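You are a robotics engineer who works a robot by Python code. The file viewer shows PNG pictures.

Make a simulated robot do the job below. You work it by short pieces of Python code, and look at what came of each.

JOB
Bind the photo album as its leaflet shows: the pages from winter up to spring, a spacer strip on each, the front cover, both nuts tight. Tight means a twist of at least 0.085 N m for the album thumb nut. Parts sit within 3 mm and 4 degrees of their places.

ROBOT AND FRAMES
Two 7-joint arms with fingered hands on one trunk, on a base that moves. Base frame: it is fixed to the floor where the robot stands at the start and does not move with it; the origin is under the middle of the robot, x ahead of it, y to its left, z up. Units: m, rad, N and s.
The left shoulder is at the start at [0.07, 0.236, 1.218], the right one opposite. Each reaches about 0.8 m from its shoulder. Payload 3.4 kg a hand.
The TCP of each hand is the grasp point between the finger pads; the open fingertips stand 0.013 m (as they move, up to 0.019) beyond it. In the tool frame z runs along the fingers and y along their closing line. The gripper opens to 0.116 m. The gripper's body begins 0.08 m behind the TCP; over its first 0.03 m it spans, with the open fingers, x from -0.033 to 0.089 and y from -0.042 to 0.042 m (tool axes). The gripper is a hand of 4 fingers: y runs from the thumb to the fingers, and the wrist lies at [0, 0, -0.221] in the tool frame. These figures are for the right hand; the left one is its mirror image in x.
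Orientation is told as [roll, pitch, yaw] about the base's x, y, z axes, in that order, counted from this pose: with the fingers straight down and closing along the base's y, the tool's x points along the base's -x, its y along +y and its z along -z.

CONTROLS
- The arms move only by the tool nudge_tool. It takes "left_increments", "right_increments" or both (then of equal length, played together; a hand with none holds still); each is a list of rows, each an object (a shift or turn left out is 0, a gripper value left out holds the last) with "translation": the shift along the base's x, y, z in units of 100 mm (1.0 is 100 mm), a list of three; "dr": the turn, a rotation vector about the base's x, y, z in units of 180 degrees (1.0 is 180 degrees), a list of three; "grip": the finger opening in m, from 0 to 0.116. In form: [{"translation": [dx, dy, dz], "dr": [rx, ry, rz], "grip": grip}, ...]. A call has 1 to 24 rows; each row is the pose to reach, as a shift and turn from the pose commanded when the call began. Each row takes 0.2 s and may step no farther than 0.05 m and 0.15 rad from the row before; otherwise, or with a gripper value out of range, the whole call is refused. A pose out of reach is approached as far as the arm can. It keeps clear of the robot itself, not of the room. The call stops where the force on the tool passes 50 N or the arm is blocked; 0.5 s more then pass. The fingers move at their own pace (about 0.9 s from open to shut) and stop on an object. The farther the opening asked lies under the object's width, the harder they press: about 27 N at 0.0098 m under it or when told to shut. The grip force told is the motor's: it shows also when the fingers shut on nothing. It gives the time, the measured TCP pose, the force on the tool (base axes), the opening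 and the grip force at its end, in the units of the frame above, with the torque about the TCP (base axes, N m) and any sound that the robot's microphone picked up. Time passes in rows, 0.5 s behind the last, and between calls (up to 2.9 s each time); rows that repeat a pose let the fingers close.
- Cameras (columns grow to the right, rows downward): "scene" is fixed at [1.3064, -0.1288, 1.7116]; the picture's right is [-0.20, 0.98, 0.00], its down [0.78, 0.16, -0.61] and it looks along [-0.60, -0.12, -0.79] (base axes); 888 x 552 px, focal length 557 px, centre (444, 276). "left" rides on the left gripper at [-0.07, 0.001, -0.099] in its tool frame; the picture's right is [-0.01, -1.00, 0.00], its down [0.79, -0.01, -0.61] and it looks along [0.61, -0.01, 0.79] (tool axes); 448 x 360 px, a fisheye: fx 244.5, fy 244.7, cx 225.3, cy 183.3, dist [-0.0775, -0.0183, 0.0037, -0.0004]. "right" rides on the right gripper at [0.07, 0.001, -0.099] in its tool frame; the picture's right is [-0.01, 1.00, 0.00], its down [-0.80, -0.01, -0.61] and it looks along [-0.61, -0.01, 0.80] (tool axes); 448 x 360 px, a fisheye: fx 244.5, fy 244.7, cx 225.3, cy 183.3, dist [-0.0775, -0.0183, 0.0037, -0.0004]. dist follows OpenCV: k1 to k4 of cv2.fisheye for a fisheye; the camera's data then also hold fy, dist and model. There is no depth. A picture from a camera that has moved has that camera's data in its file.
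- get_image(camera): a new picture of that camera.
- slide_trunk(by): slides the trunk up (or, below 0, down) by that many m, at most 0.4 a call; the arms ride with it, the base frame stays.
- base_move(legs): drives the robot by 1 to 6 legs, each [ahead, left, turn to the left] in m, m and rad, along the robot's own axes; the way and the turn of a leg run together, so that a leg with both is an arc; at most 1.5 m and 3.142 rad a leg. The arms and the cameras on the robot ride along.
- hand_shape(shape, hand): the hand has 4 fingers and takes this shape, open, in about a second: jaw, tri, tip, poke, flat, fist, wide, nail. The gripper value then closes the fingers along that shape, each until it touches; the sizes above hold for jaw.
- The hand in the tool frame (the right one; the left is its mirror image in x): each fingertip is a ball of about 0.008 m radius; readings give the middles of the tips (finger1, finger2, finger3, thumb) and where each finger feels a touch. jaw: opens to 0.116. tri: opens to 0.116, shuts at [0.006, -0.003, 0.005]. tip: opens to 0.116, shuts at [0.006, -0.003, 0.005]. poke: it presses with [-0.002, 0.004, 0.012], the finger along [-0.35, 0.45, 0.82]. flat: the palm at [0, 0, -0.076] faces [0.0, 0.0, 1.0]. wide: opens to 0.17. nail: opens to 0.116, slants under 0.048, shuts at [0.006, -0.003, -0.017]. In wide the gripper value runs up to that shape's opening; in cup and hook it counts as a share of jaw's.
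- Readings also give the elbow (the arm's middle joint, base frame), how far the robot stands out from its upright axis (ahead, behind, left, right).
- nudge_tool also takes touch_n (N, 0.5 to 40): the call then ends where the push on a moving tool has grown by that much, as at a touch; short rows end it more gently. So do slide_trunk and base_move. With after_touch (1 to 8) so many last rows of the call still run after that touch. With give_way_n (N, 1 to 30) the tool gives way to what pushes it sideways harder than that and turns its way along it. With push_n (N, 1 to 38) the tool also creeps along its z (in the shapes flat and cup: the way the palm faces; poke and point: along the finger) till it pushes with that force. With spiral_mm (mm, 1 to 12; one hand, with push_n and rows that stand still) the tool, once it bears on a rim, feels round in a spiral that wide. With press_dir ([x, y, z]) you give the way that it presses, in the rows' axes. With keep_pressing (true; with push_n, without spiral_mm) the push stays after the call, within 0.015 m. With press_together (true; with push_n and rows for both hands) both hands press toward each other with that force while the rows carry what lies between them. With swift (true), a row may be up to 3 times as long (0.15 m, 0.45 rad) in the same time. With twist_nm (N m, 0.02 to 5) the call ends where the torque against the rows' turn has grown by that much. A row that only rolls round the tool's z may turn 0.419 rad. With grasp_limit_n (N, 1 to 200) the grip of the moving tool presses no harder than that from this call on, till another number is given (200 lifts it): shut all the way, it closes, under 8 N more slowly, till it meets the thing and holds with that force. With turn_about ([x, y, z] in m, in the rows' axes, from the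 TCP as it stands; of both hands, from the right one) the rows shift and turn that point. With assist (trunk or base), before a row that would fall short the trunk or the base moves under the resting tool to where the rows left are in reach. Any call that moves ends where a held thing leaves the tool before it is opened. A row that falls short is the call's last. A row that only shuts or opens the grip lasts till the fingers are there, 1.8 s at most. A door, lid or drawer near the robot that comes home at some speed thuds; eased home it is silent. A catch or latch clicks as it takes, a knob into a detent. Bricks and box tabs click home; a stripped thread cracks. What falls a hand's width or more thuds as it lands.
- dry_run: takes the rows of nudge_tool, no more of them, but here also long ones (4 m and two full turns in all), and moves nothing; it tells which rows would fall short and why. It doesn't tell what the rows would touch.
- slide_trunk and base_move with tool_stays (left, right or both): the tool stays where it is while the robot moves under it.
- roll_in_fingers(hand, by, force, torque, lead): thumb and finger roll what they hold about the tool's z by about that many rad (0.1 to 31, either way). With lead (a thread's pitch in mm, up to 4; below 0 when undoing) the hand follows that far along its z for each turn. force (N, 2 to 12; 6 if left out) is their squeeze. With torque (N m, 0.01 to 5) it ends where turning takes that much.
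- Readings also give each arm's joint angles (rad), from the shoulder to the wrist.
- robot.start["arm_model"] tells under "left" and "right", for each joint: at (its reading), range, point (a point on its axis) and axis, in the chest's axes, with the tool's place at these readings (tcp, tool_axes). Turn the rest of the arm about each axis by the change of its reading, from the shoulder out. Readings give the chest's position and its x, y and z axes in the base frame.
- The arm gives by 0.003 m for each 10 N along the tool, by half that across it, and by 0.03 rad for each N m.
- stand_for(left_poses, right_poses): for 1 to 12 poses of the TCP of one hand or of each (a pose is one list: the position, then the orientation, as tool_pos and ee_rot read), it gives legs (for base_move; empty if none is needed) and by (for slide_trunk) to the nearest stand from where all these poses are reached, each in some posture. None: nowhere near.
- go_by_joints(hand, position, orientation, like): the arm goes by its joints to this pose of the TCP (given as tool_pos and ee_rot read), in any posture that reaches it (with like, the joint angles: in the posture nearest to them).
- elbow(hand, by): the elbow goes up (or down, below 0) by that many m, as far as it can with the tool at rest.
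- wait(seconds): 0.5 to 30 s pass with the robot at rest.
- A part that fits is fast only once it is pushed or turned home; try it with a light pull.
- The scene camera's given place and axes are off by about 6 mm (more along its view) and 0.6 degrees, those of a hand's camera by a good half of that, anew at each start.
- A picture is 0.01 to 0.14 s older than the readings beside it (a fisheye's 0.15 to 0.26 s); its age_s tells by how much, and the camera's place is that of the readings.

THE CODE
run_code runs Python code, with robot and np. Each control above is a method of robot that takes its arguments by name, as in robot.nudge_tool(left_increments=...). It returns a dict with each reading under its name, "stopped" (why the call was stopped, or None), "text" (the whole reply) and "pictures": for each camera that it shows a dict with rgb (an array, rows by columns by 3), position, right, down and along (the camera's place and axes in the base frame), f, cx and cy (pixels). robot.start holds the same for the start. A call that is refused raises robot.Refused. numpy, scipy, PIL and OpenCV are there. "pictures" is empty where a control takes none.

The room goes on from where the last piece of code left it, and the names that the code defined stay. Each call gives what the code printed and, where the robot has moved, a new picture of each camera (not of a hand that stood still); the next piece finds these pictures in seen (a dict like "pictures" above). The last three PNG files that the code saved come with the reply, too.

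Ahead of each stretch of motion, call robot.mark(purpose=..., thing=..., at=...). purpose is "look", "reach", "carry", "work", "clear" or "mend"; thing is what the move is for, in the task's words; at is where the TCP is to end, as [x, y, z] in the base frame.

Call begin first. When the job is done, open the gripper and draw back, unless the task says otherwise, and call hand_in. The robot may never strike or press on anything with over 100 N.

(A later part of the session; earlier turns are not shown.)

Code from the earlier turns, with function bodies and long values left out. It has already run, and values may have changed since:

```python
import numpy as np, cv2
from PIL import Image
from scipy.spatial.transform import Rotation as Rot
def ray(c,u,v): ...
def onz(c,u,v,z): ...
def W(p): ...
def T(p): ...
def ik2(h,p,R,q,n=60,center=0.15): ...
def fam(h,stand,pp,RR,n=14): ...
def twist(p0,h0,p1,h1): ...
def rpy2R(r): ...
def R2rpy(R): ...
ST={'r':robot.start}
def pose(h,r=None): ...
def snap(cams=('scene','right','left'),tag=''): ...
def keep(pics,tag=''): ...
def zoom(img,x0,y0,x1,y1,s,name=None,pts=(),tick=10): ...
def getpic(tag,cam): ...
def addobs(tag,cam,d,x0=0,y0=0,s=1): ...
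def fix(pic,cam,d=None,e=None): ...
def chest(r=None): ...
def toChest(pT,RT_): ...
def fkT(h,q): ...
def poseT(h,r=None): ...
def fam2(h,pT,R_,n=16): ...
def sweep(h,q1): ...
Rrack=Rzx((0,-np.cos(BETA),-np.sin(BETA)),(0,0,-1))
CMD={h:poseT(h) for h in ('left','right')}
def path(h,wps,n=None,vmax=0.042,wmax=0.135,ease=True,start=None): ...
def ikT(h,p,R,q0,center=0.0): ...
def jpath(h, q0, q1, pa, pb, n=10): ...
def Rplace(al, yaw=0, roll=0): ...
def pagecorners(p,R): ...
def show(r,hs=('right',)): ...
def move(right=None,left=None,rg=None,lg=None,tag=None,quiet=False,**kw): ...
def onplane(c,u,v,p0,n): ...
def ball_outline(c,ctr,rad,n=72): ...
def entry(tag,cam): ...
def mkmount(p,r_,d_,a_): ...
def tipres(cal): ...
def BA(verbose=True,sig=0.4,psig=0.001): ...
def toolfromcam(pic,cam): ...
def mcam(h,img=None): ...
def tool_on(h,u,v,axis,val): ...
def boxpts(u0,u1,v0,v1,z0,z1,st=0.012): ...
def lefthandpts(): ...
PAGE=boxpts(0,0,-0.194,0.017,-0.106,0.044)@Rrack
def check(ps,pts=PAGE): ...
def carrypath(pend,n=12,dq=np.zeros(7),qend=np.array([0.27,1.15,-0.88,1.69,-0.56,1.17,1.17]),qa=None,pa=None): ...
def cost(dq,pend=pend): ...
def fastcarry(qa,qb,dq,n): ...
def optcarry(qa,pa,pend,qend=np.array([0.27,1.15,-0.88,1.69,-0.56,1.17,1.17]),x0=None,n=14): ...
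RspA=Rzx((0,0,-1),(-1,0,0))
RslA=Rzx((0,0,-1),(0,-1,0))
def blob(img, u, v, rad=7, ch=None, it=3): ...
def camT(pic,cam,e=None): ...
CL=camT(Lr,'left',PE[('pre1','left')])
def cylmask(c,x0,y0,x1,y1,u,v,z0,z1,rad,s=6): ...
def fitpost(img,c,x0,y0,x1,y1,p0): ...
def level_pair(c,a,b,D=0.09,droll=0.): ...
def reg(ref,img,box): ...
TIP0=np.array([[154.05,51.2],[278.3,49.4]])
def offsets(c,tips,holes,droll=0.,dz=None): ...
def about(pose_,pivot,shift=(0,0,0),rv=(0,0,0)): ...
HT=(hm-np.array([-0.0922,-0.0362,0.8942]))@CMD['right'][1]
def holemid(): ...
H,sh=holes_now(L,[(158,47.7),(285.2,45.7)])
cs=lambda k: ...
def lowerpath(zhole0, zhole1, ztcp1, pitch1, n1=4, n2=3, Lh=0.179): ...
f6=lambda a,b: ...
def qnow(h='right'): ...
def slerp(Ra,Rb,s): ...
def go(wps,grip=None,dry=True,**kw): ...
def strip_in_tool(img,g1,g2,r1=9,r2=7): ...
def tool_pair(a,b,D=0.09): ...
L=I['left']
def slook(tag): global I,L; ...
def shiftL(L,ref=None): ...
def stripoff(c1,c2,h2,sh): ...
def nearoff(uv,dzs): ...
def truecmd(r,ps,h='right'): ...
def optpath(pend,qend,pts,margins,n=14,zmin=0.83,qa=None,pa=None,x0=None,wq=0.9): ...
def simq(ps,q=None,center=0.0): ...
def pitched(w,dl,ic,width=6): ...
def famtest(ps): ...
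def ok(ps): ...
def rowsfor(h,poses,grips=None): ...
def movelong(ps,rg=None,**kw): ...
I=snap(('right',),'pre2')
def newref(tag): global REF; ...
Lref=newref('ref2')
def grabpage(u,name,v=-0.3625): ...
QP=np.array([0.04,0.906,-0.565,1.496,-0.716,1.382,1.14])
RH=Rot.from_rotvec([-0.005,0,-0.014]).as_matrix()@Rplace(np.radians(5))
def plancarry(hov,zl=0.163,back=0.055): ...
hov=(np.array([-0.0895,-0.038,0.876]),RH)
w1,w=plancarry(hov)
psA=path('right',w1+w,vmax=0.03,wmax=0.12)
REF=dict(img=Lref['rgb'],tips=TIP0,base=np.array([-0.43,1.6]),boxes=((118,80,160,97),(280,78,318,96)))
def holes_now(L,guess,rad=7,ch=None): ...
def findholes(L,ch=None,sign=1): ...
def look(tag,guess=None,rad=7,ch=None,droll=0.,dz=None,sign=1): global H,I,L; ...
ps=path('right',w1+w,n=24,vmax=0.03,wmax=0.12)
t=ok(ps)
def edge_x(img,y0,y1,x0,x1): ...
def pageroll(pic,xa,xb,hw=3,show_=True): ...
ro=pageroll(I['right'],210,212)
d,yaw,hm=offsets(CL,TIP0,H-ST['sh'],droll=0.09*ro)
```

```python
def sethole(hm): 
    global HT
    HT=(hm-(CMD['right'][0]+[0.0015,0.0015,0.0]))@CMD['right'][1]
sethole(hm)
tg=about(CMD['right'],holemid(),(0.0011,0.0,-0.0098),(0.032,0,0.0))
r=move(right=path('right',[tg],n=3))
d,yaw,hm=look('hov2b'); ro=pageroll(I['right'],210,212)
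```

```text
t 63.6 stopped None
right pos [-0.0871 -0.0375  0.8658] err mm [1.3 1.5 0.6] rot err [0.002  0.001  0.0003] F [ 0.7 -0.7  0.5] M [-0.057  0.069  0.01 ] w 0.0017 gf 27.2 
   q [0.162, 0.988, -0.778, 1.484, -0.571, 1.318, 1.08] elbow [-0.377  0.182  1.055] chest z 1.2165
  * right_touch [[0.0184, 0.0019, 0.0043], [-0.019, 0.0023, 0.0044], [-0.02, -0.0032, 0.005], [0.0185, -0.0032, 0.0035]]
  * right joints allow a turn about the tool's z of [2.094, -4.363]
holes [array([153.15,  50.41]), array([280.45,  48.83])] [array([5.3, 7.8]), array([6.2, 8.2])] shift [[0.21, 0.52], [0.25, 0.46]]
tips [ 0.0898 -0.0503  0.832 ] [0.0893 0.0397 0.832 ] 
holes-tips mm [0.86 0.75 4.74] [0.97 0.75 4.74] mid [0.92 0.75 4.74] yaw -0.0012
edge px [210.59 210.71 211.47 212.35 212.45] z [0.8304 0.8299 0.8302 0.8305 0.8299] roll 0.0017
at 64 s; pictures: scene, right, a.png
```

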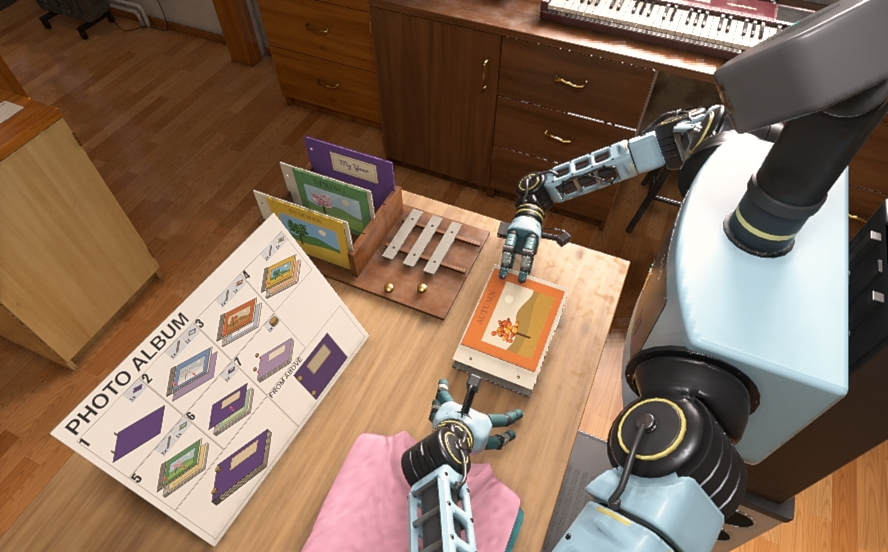

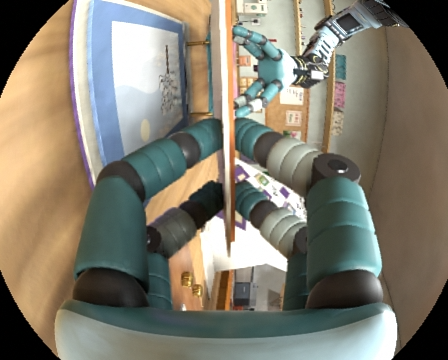

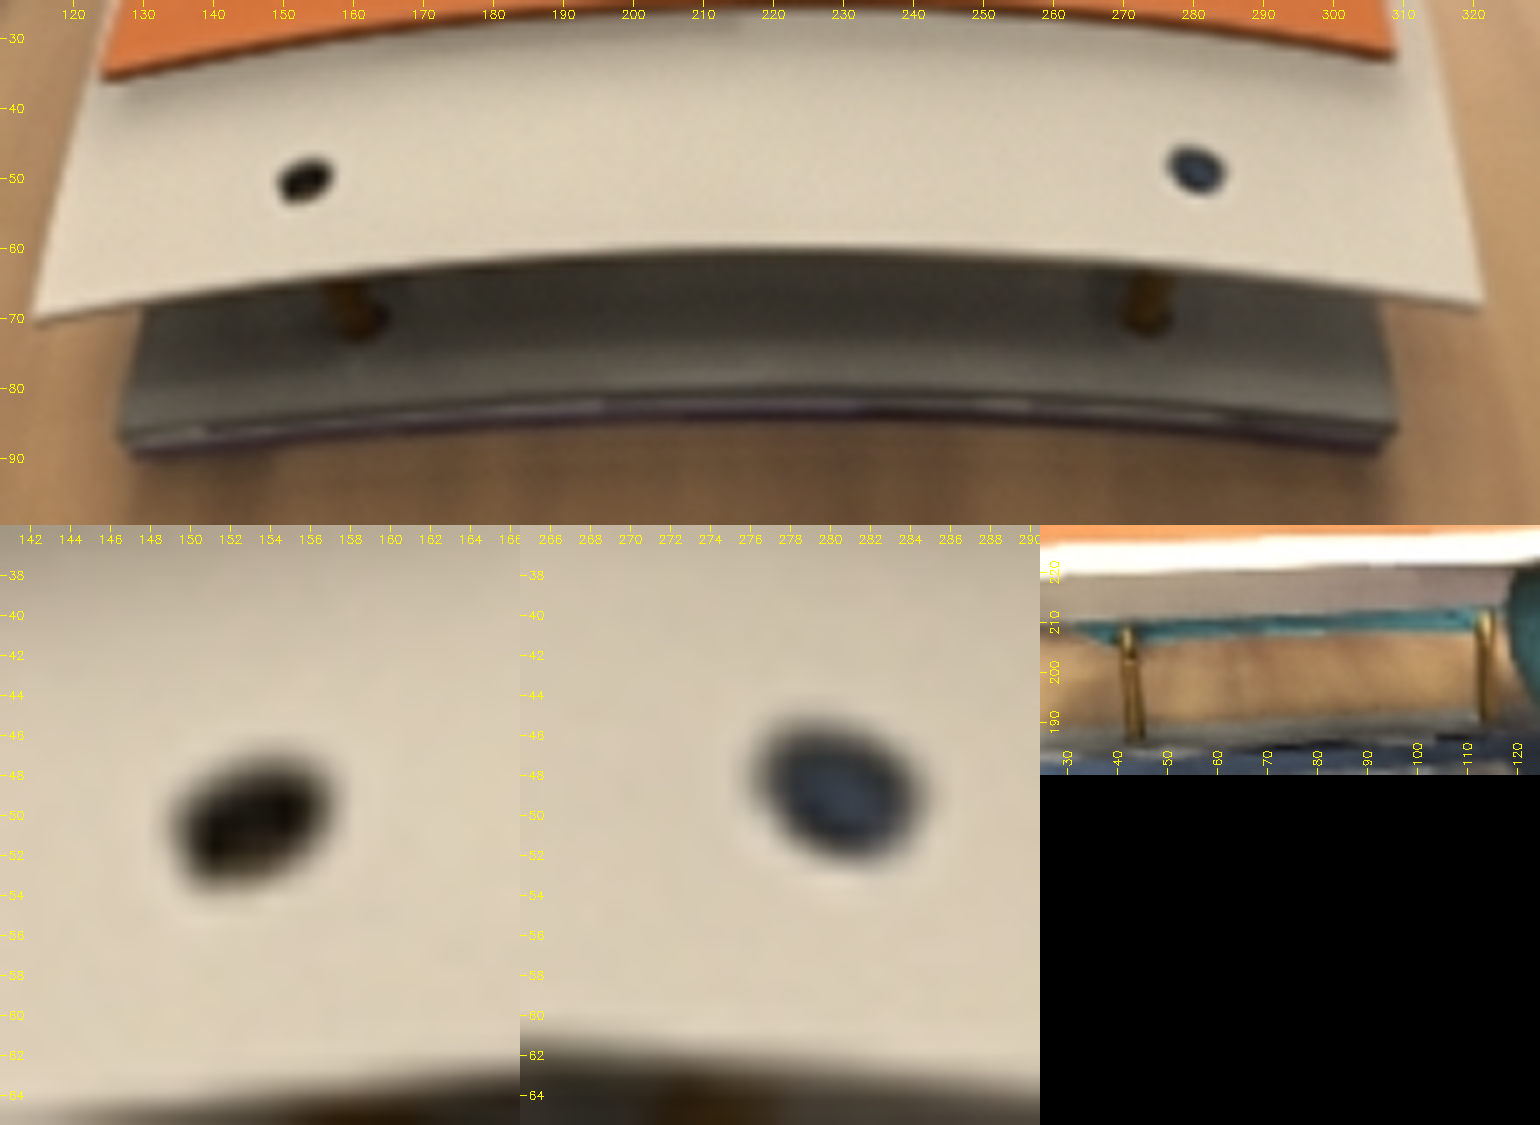

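```python
p,R=CMD['right']; b=p+[-0.0007,-0.0006,0]
r=move(right=[(b-[0,0,z],R) for z in(0.0008,0.0025,0.0045,0.007)])
look('hov2c',guess=TIP0+[0,2])
```

```text
t 64.8 stopped None
right pos [-0.0879 -0.0374  0.8604] err mm [1.2 2.1 2.2] rot err [0.002  0.001  0.0003] F [ 0.1 -0.4 -1.5] M [-0.037  0.074 -0.01 ] w 0.0017 gf 27.0 
   q [0.168, 0.969, -0.785, 1.452, -0.579, 1.33, 1.068] elbow [-0.375  0.179  1.052] chest z 1.2164
  * right_touch [[0.0188, 0.0015, 0.0046], [-0.0192, 0.0031, 0.0047], [-0.0183, -0.0029, 0.0053], [0.0195, -0.0029, 0.0043]]
  * right joints allow a turn about the tool's z of [2.094, -4.363]
holes [array([154.76,  54.58]), array([278.25,  51.32])] [array([4.8, 8.9]), array([1.8, 2.7])] shift [[0.31, 0.43], [0.51, 0.49]]
tips [ 0.0898 -0.0503  0.832 ] [0.0893 0.0397 0.832 ] 
holes-tips mm [ 0.48  0.36 -1.24] [-1.19  0.34 -1.24] mid [-0.36  0.35 -1.24] yaw 0.0185
at 65 s; pictures: scene, right, a.png
```

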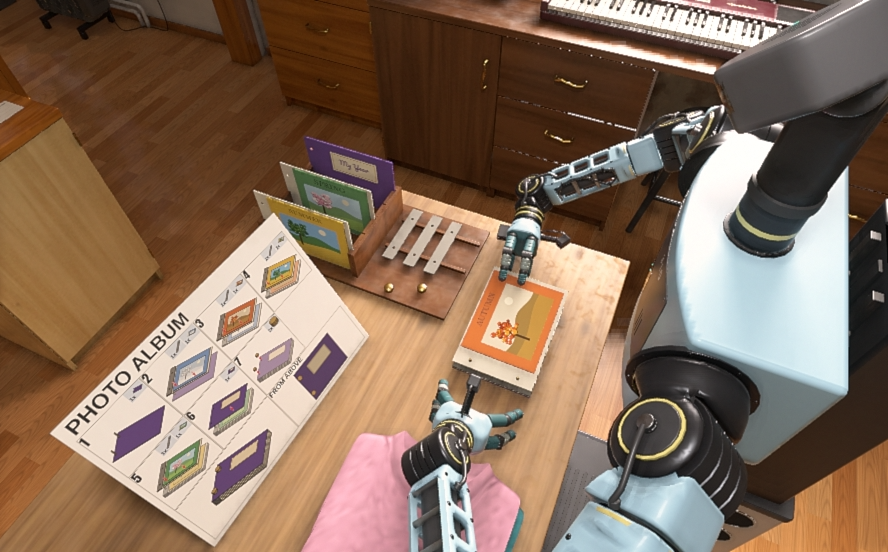

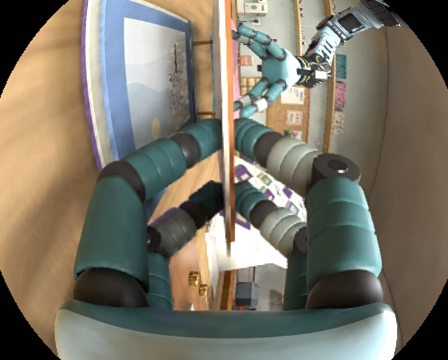

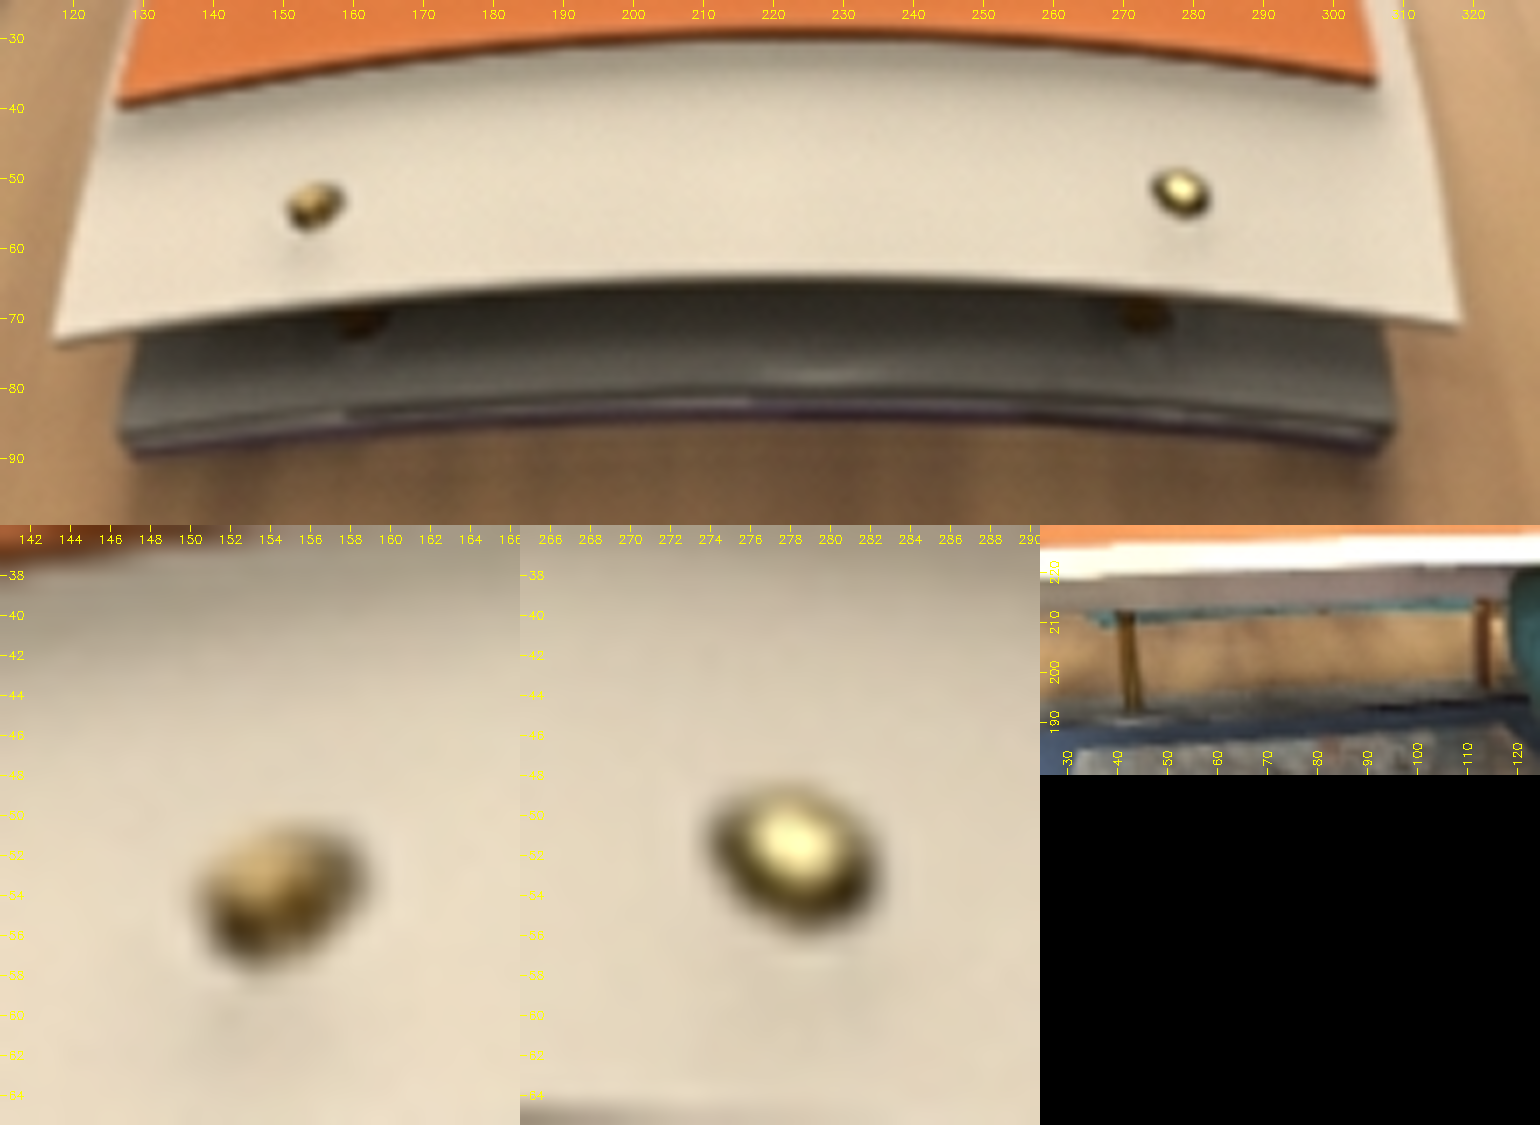

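```python
def laydown(name,zh1,zt1,zh0=0.8295):
    ps=lowerpath(zh0,zh1,zt1,np.radians(22))
    r=move(right=ps,touch_n=5)
    if r['stopped']: return False
    L=snap(('left',),'low')['left']; zoom(L['rgb'],110,20,330,100,7,'b.png')
    return True
def release(name):
    p,R=CMD['right']
    robot.mark(purpose='clear',thing=name,at=W(p+[-0.045,0,0.004]).tolist())
    return move(right=[(p,R),(p+[-0.003,0,0.001],R),(p+[-0.03,0,0.001],R),(p+[-0.045,0,0.004],R)],rg=[0.012]*4)
def tostrip(v,op=0.031):
    sp=np.array([-0.1452,v,0.848])
    robot.mark(purpose='reach',thing='spacer strip',at=W(sp-[0,0,0.027]).tolist())
    p=CMD['right'][0]
    r=go([((-0.14,p[1]+(v-p[1])*0.45,0.876),slerp(CMD['right'][1],RspA,0.5)),(sp,RspA)],grip=op)
    global I
    I=snap(('right',),'spre'); zoom(I['right']['rgb'],110,30,340,300,4,'c.png')
if laydown('autumn page',0.809,0.843):
    release('autumn page')
    L=snap(('left',),'rel2')['left']; zoom(L['rgb'],110,20,330,100,7,'a.png')
```

```text
tilts [ 8.3 13.1 10.1  4.8]
t 67.1 stopped None
right pos [-0.0872 -0.0382  0.8462] err mm [0.7 1.3 1.7] rot err [ 0.001  -0.0007  0.0042] F [-0.2  0.4  0.5] M [-0.004 -0.165  0.02 ] w 0.0017 gf 27.3 
   q [0.227, 1.105, -0.846, 1.669, -0.784, 1.098, 1.293] elbow [-0.396  0.176  1.084] chest z 1.2165
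  * right_touch [[0.0188, 0.0014, 0.0038], [-0.0192, 0.002, 0.0039], [-0.019, -0.0029, 0.0029], [0.0194, -0.0052, 0.0043]]
  * right joints allow a turn about the tool's z of [1.745, -4.538]
t 69.2 stopped None
right pos [-0.131  -0.0379  0.8499] err mm [1.9 1.6 1.4] rot err [0.0028 0.0005 0.0033] F [-0.9 -0.5  0.6] M [-0.008 -0.012  0.01 ] w 0.0131 gf 0.1 
   q [0.202, 1.169, -0.813, 1.6, -0.714, 1.192, 1.213] elbow [-0.4    0.183  1.097] chest z 1.2165
  * right joints allow a turn about the tool's z of [1.92, -4.363]
at 69 s; pictures: scene, right, b.png, a.png
```

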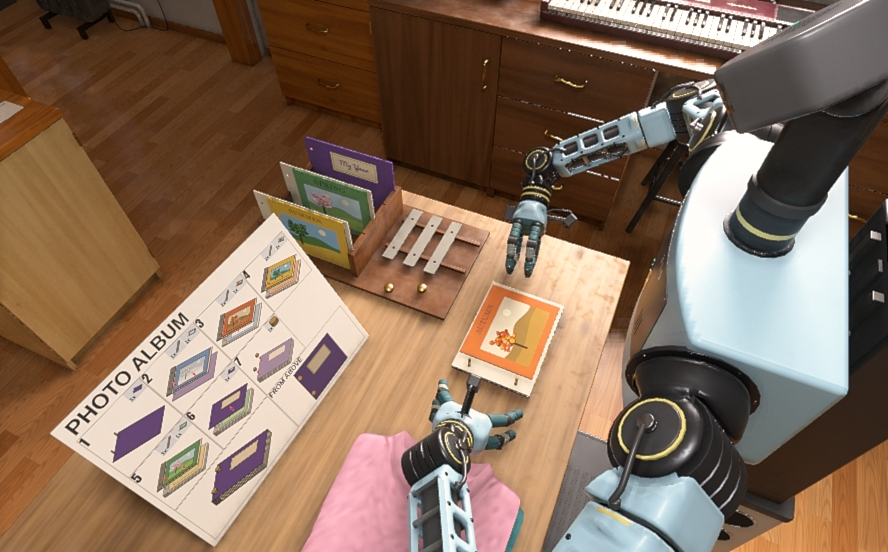

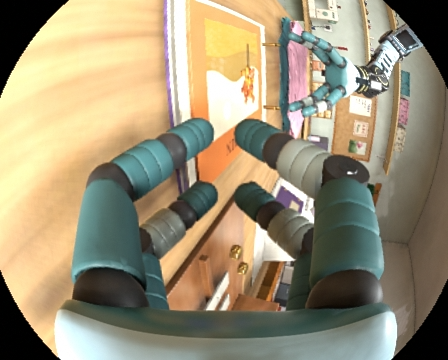

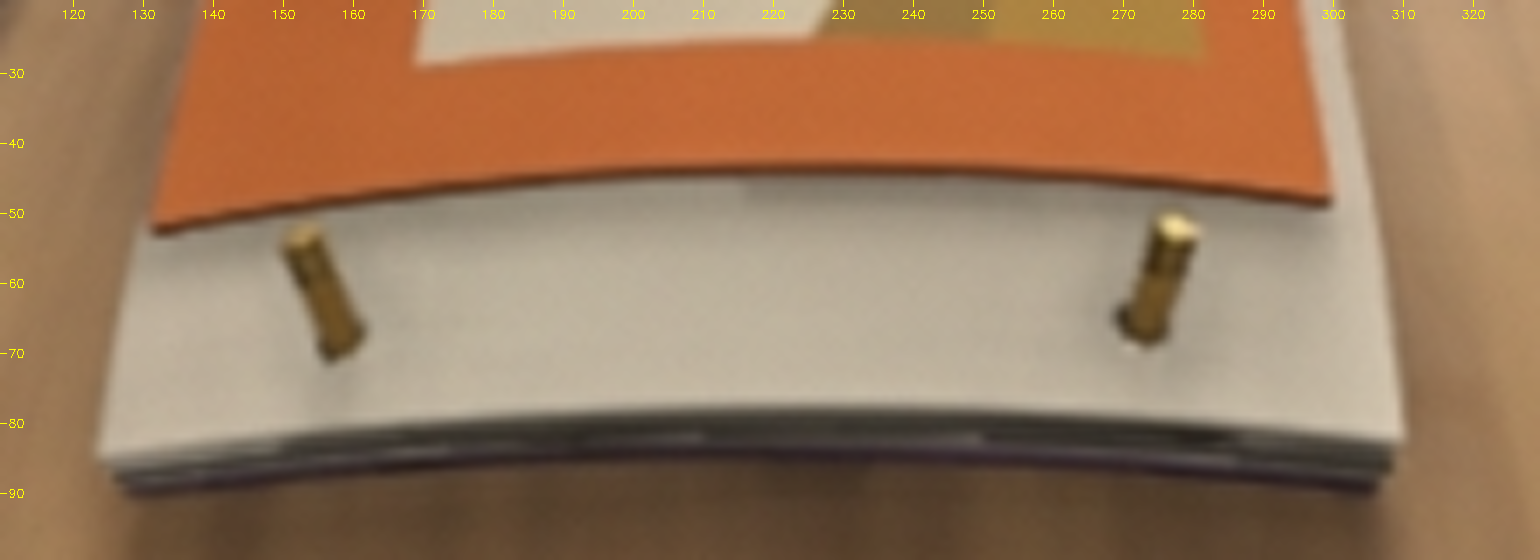

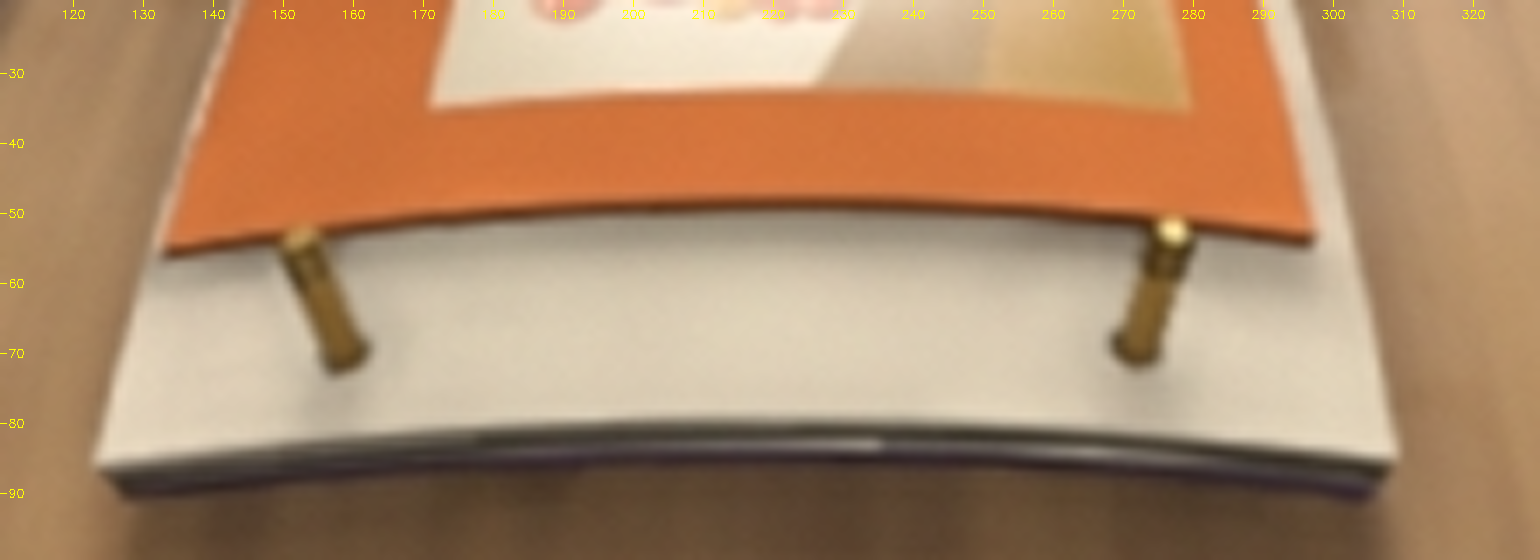

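```python
tostrip(-0.2088)
Lref=newref('ref2s')
A,Bq=strip_in_tool(I['right']['rgb'],(227,67.5),(227,199.5))
```

```text
t 72.7 stopped None
right pos [-0.1438 -0.2069  0.8499] err mm [1.4 1.9 1.9] rot err [ 0.001   0.001  -0.0033] F [ 0.2  0.2 -0.5] M [-0.017 -0.014 -0.02 ] w 0.0313 gf 0.1 
   q [0.963, 0.735, -1.176, 1.534, -2.009, 1.515, 0.724] elbow [-0.325  0.038  1.102] chest z 1.2159
  * right joints allow a turn about the tool's z of [2.793, -3.665]
px [221.3876  67.3158] [ 9.7947 11.7241] [225.1221 197.9482] [4.2388 7.6497] 
holes in tool [ 0.0463 -0.0029  0.0319] [-0.0437 -0.0014  0.0319]
at 73 s; pictures: scene, right, c.png, b.png
```

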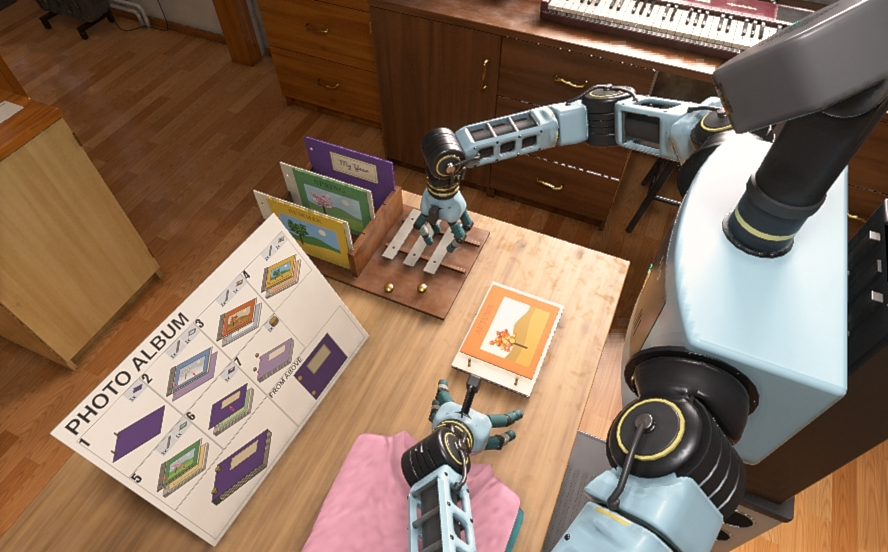

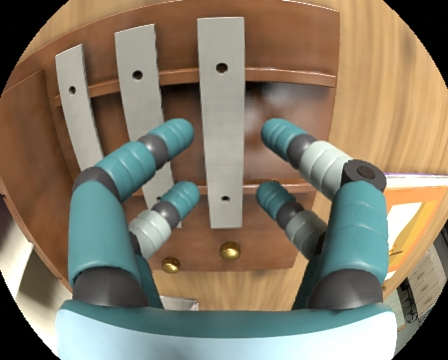

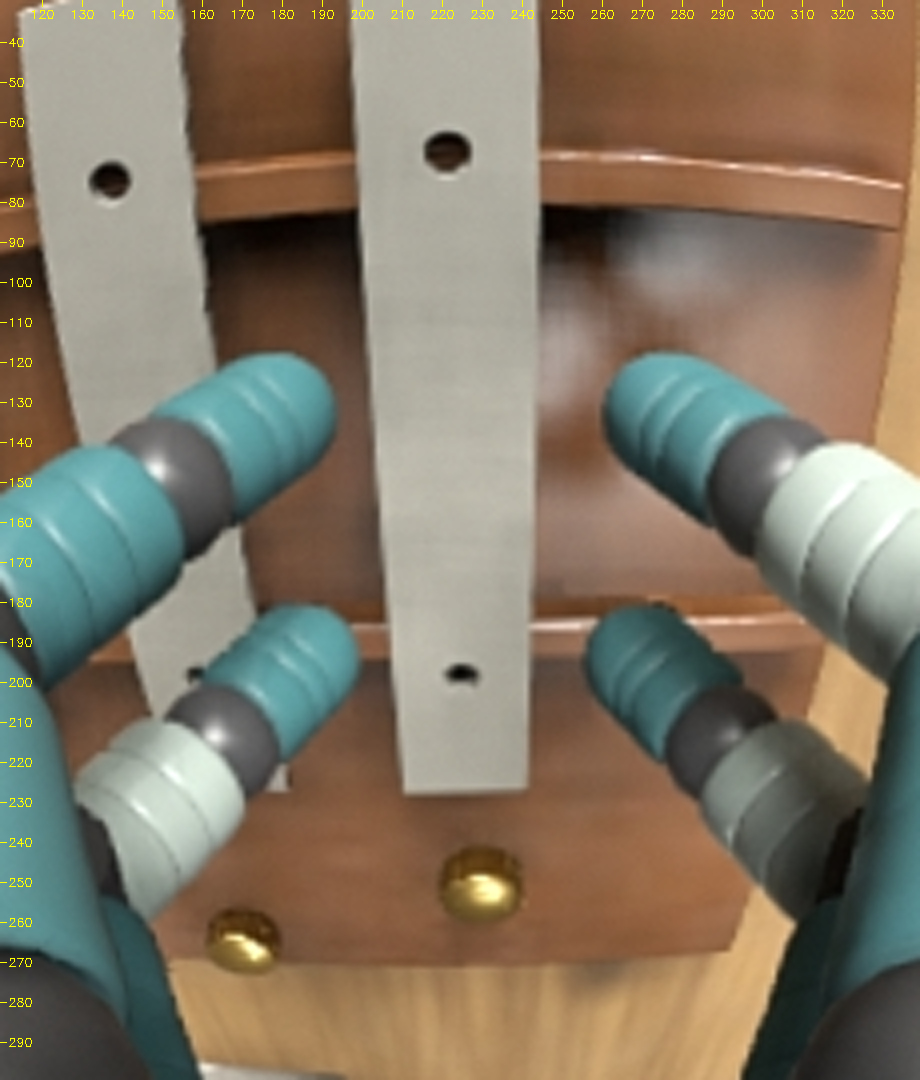

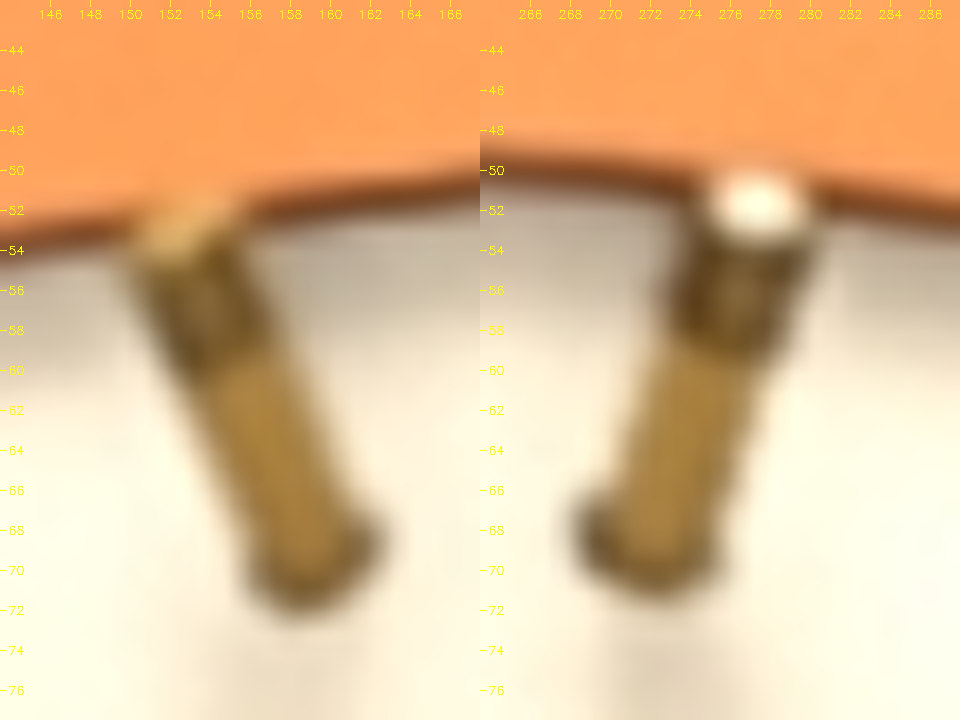

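```python
def gripstrip(A,Bq,op=0.031):
    p,R=CMD['right']; m=(A+Bq)/2; ang=np.arctan2((A-Bq)[1],(A-Bq)[0])
    g=p+R@[m[0]-0.0007,m[1],m[2]-0.0032]; Rg=R@Rot.from_euler('z',ang).as_matrix()
    ps=[(p+(g-p)*np.array(s),slerp(R,Rg,s[0])) for s in((0.7,0.7,0.3),(1,1,0.75),(1,1,1))]
    r=move(right=ps+[(g,Rg)]*2,rg=[op]*3+[0.017]*2)
    img=snap(('right',),'sgrip')['right']['rgb']
    a,da=blob(img,228.5,80,rad=11); b,db=blob(img,227,230.3,rad=8); print(a,da,b,db)
    return r,tool_pair(a+[0,0.8],b+[0,0.5])
def carrystrip(A,Bq,tgt=np.array([0.0899,-0.0083,0.843]),yaw0=0.004):
    m=(A+Bq)/2; ang=np.arctan2((A-Bq)[1],(A-Bq)[0]); Rh=Rot.from_euler('z',yaw0+ang).as_matrix()@RslA
    hv=tgt-Rh@[m[0]-0.0002,m[1]-0.0005,0]+[0,0,m[2]-0.002]; print('in hand',m,ang,'hover',hv)
    p,R=CMD['right']
    robot.mark(purpose='carry',thing='spacer strip',at=W(np.r_[hv[:2],0.826]).tolist())
    return go([(p+[0,0,0.012],R),(p+[0.008,0.012,0.04],slerp(R,Rh,0.03)),((-0.03,p[1]*0.45,0.874),slerp(R,Rh,0.62)),((0.07,-0.011,0.858),Rh),(hv,Rh)],vmax=0.034)
REF=dict(img=Lref['rgb'],tips=TIP0,base=np.array([-1.25,2.05]),boxes=((116,83,150,98),(288,82,318,97)))
r,(A,Bq)=gripstrip(A,Bq)
if len(r.get('right_touch',[]))>=4 and 0.02<r['right_width']<0.026:
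    r=carrystrip(A,Bq); slook('s3b'); print([reg(REF['img'],L['rgb'],b) for b in REF['boxes']])
```

```text
t 74.6 stopped None
right pos [-0.1439 -0.2085  0.8209] err mm [1.9 2.4 1.6] rot err [ 0.     -0.      0.0007] F [-0.5 -0.7  2.6] M [ 0.012 -0.008 -0.01 ] w 0.022 gf 13.2 
   q [0.934, 0.705, -1.199, 1.464, -2.033, 1.456, 0.677] elbow [-0.315  0.04   1.092] chest z 1.2159
  * left_mean force [-0.23, -0.08, 0.24]
  * right_mean force [0.11, -0.02, 4.12]
  * right_touch [[0.0197, 0.0128, 0.0048], [-0.0188, 0.012, 0.0053], [-0.0192, -0.0123, 0.0035], [0.0185, -0.0121, 0.004]]
  * right joints allow a turn about the tool's z of [2.793, -3.665]
[229.4775  79.4116] [12.3298 15.0687] [226.9365 229.6159] [ 3.7921 10.1958]
in hand [0.0004 0.0005 0.0024] 0.012718100301667448 hover [ 0.0899 -0.0081  0.8434]
t 78.9 stopped None
right pos [ 0.0916 -0.0054  0.8434] err mm [1.7 2.7 0. ] rot err [-0.      0.002   0.0001] F [-0.1  0.2 -1.1] M [ 0.034 -0.013 -0.04 ] w 0.0224 gf 14.6 
   q [0.983, 0.302, -1.56, 1.946, -2.155, 1.621, 0.038] elbow [-0.21   0.001  1.068] chest z 1.2159
  * right_touch [[0.0198, 0.0123, 0.0037], [-0.0178, 0.0115, 0.0039], [-0.0192, -0.0122, 0.0045], [0.019, -0.0119, 0.0042]]
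  * right joints allow a turn about the tool's z of [3.491, -3.142]
[array([ 0.3635, -0.5844]), array([-0.4696, -0.613 ])]
at 79 s; pictures: scene, right, a.png
```

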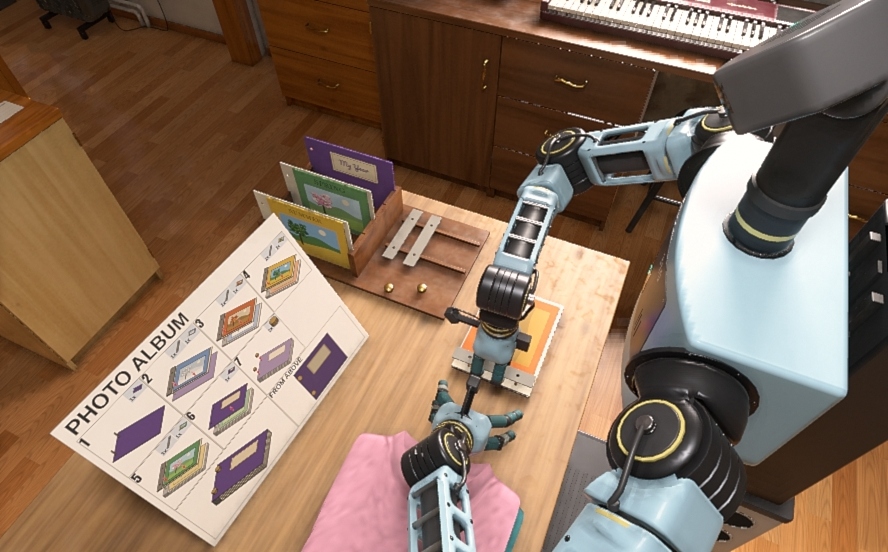

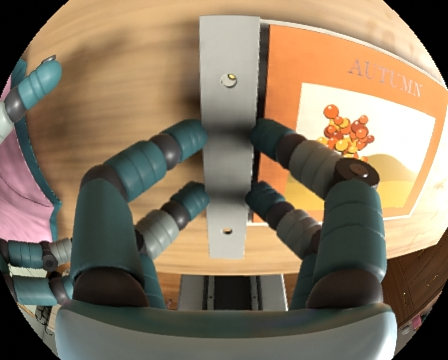

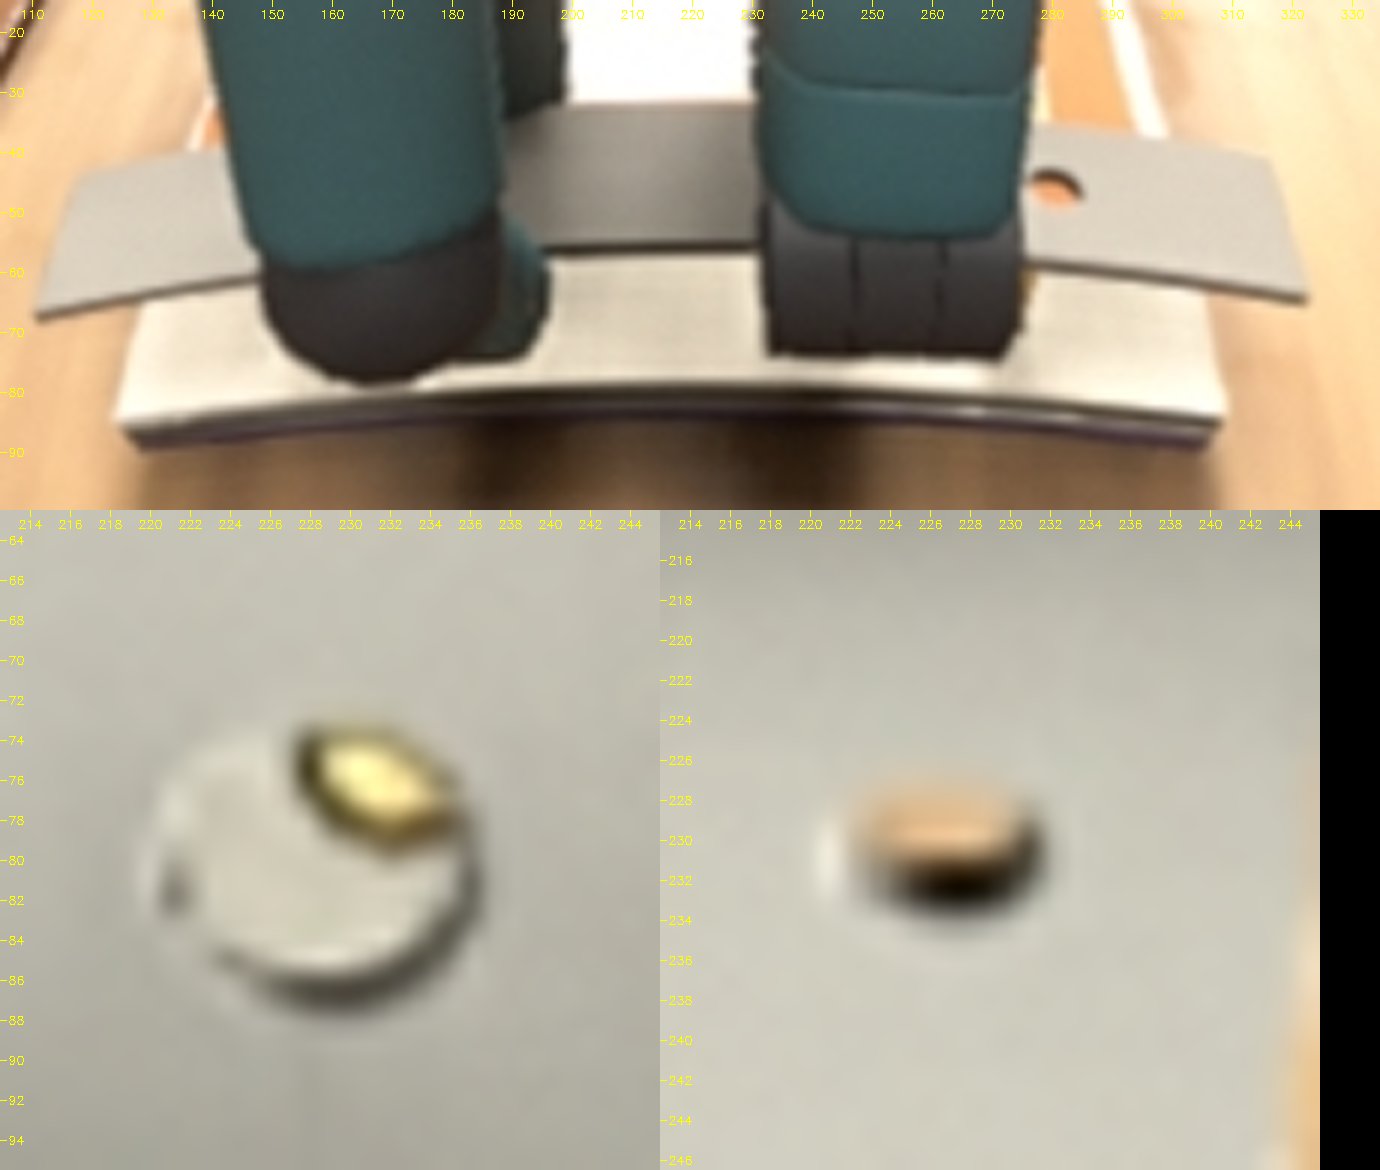

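```python
sh2=REF['base']+np.mean([reg(REF['img'],L['rgb'],b) for b in REF['boxes']],0)
dzs=stripoff((110.3,66.8),(322.8,64.0),(280.5,46.2),sh2)
A,Bq=tool_pair((228.7,80.5),(226.6,230.5)); nearoff((232.1,75.1),dzs)
```

```text
by corners mid [1.1  0.94 7.8 ] yaw 0.0026
hole2-tip2 [1.42 0.95 7.8 ]
hole1-tip1 (table axes) [1.55 0.88 7.8 ]
at 79 s; pictures: none, as the robot has not moved
```

```python
def threadstrip(du,dv,dyaw,gap,deep=0.0045):
    p,R=CMD['right']; b=p+[du,dv,0]; R=Rot.from_euler('z',dyaw).as_matrix()@R
    zs=[0.001]+list(np.linspace(gap*0.6,gap+0.003+deep,int(np.ceil((gap*0.4+0.003+deep)/0.0016))+1))
    ps=[(b-[0,0,z],R) for z in zs]
    r=move(right=ps,touch_n=3.5); truecmd(r,ps); return r
r=threadstrip(-0.0015,-0.0009,0,0.0048)
slook('s3c')
```

```text
t 80.8 stopped stopped in row 7 (right hand): the force on the tool changed by as much as was asked; the commanded pose now lies on the row's line, as far along as the tool got
right pos [ 0.0903 -0.0072  0.8379] err mm [1.9 1.8 6.8] rot err [0.0009 0.003  0.0041] F [1.3 0.4 0.7] M [ 0.082 -0.002  0.04 ] w 0.0225 gf 15.0 
   q [0.976, 0.311, -1.569, 1.937, -2.164, 1.606, 0.026] elbow [-0.215  0.003  1.066] chest z 1.2158
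  * right_touch [[0.0193, 0.0117, 0.0043], [-0.0193, 0.0124, 0.0036], [-0.0197, -0.0131, 0.0036], [0.0199, -0.0115, 0.0041]]
  * right joints allow a turn about the tool's z of [3.491, -3.142]
  * stopped in row 7 (right hand) the force on the tool changed by as much as was asked; the commanded pose now lies on the row's line, as far along as the tool got
at 81 s; pictures: scene, right, a.png
```

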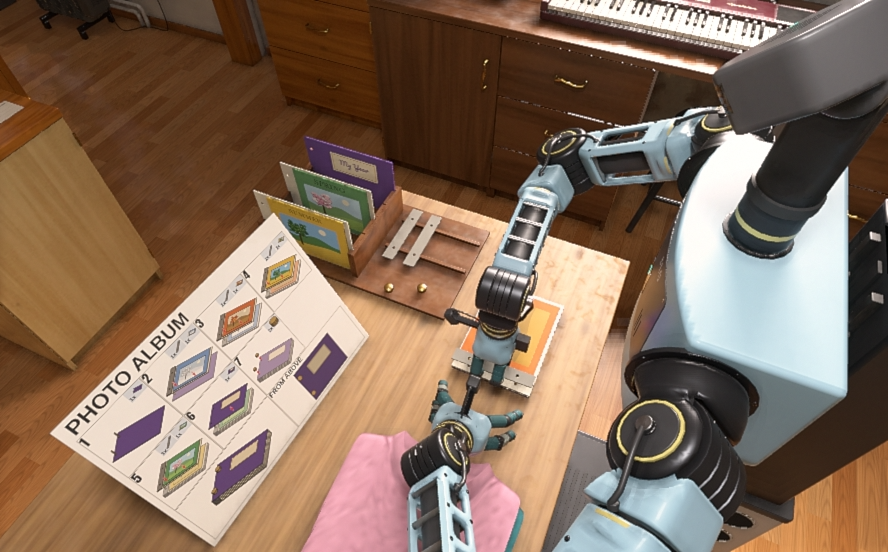

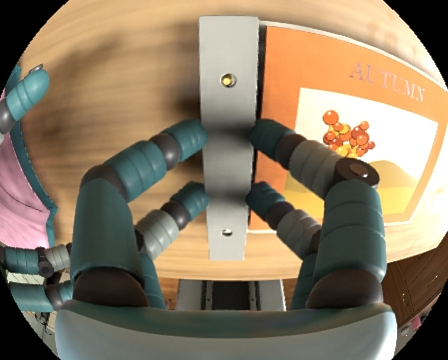

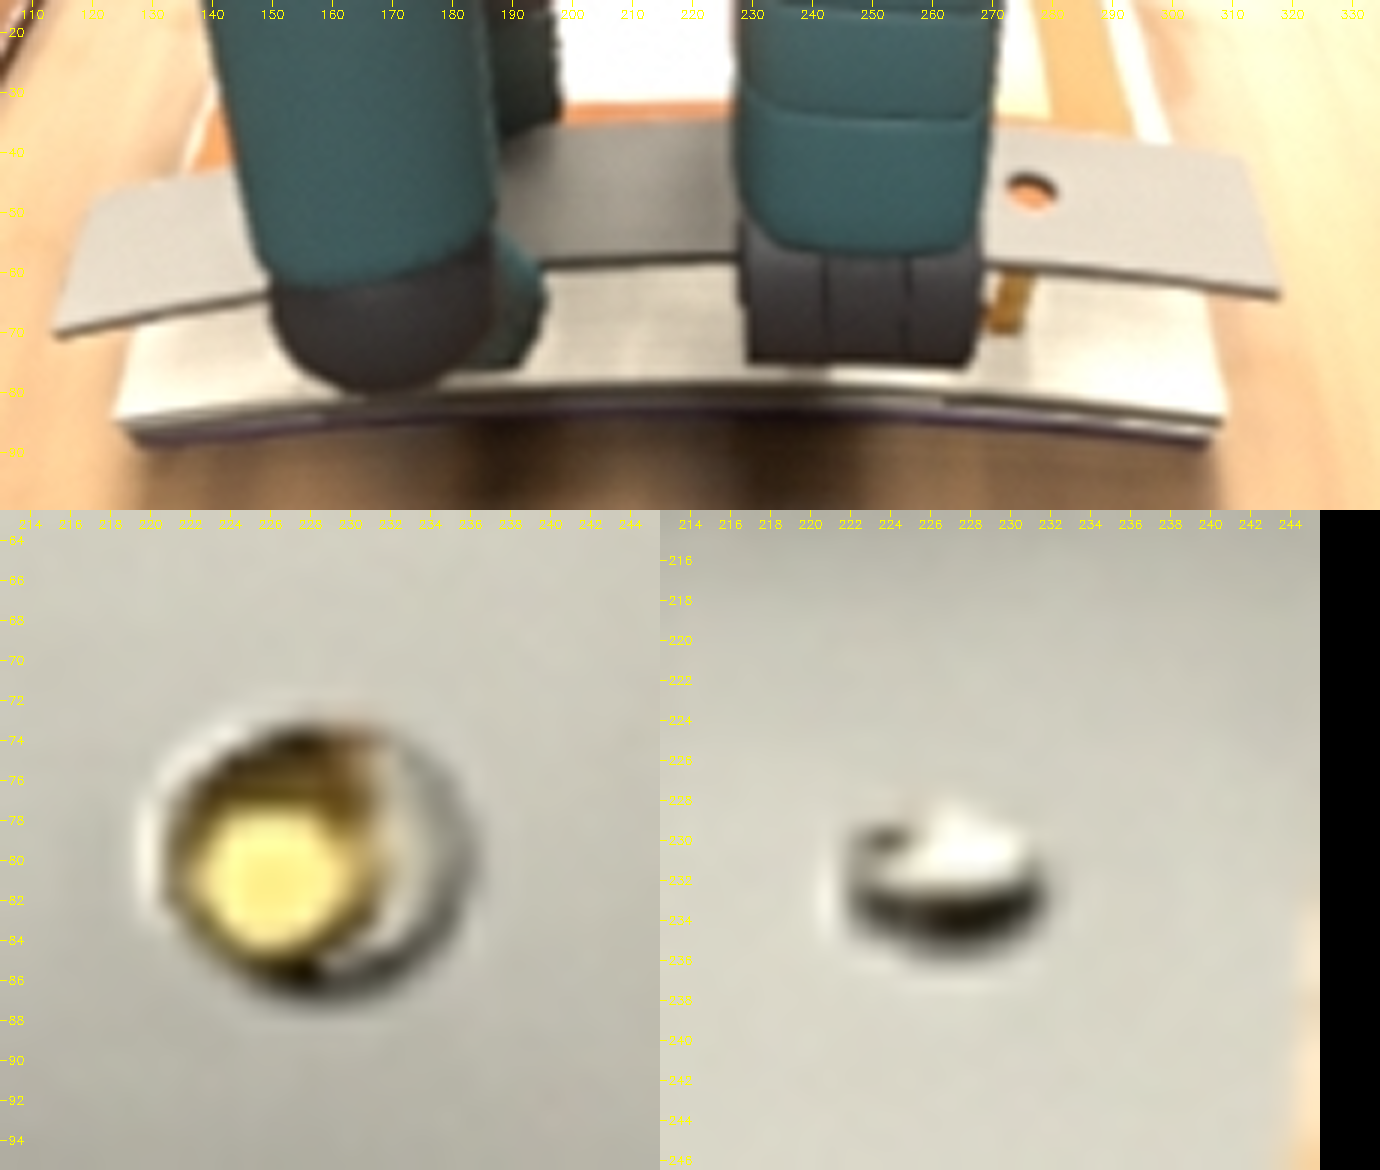

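```python
sh2=REF['base']+np.mean([reg(REF['img'],L['rgb'],b) for b in REF['boxes']],0)
t1,t2=level_pair(CL,*TIP0); print('hole2',(onz(CL,*(np.array([276.5,46.7])-sh2),t2[2]+0.003)-t2)*1e3)
p,R=CMD['right']; R2=Rot.from_euler('z',-0.007).as_matrix()@R; b=p+[0.0009,0.0007,0]
ps=[(b+[0,0,0.0003],R2),(b,R2)]+[(b-[0,0,z],R2) for z in(0.0008,0.002,0.0035,0.005,0.0065)]
r=move(right=ps,touch_n=3.5); truecmd(r,ps)
slook('s3d')
```

```text
hole2 [-1.6339 -0.8221  3.    ]
t 82.5 stopped None
right pos [ 0.0914 -0.0067  0.8299] err mm [ 2.1  1.6 -1. ] rot err [ 0.003   0.003  -0.0019] F [0.6 0.  0.4] M [-0.002  0.01   0.   ] w 0.0225 gf 14.9 
   q [0.967, 0.304, -1.578, 1.922, -2.173, 1.595, 0.031] elbow [-0.213  0.007  1.064] chest z 1.2158
  * right_touch [[0.0191, 0.0126, 0.0046], [-0.0193, 0.0121, 0.0039], [-0.0184, -0.012, 0.0041], [0.0188, -0.0118, 0.0039]]
  * right joints allow a turn about the tool's z of [3.491, -3.142]
at 83 s; pictures: scene, right, a.png
```

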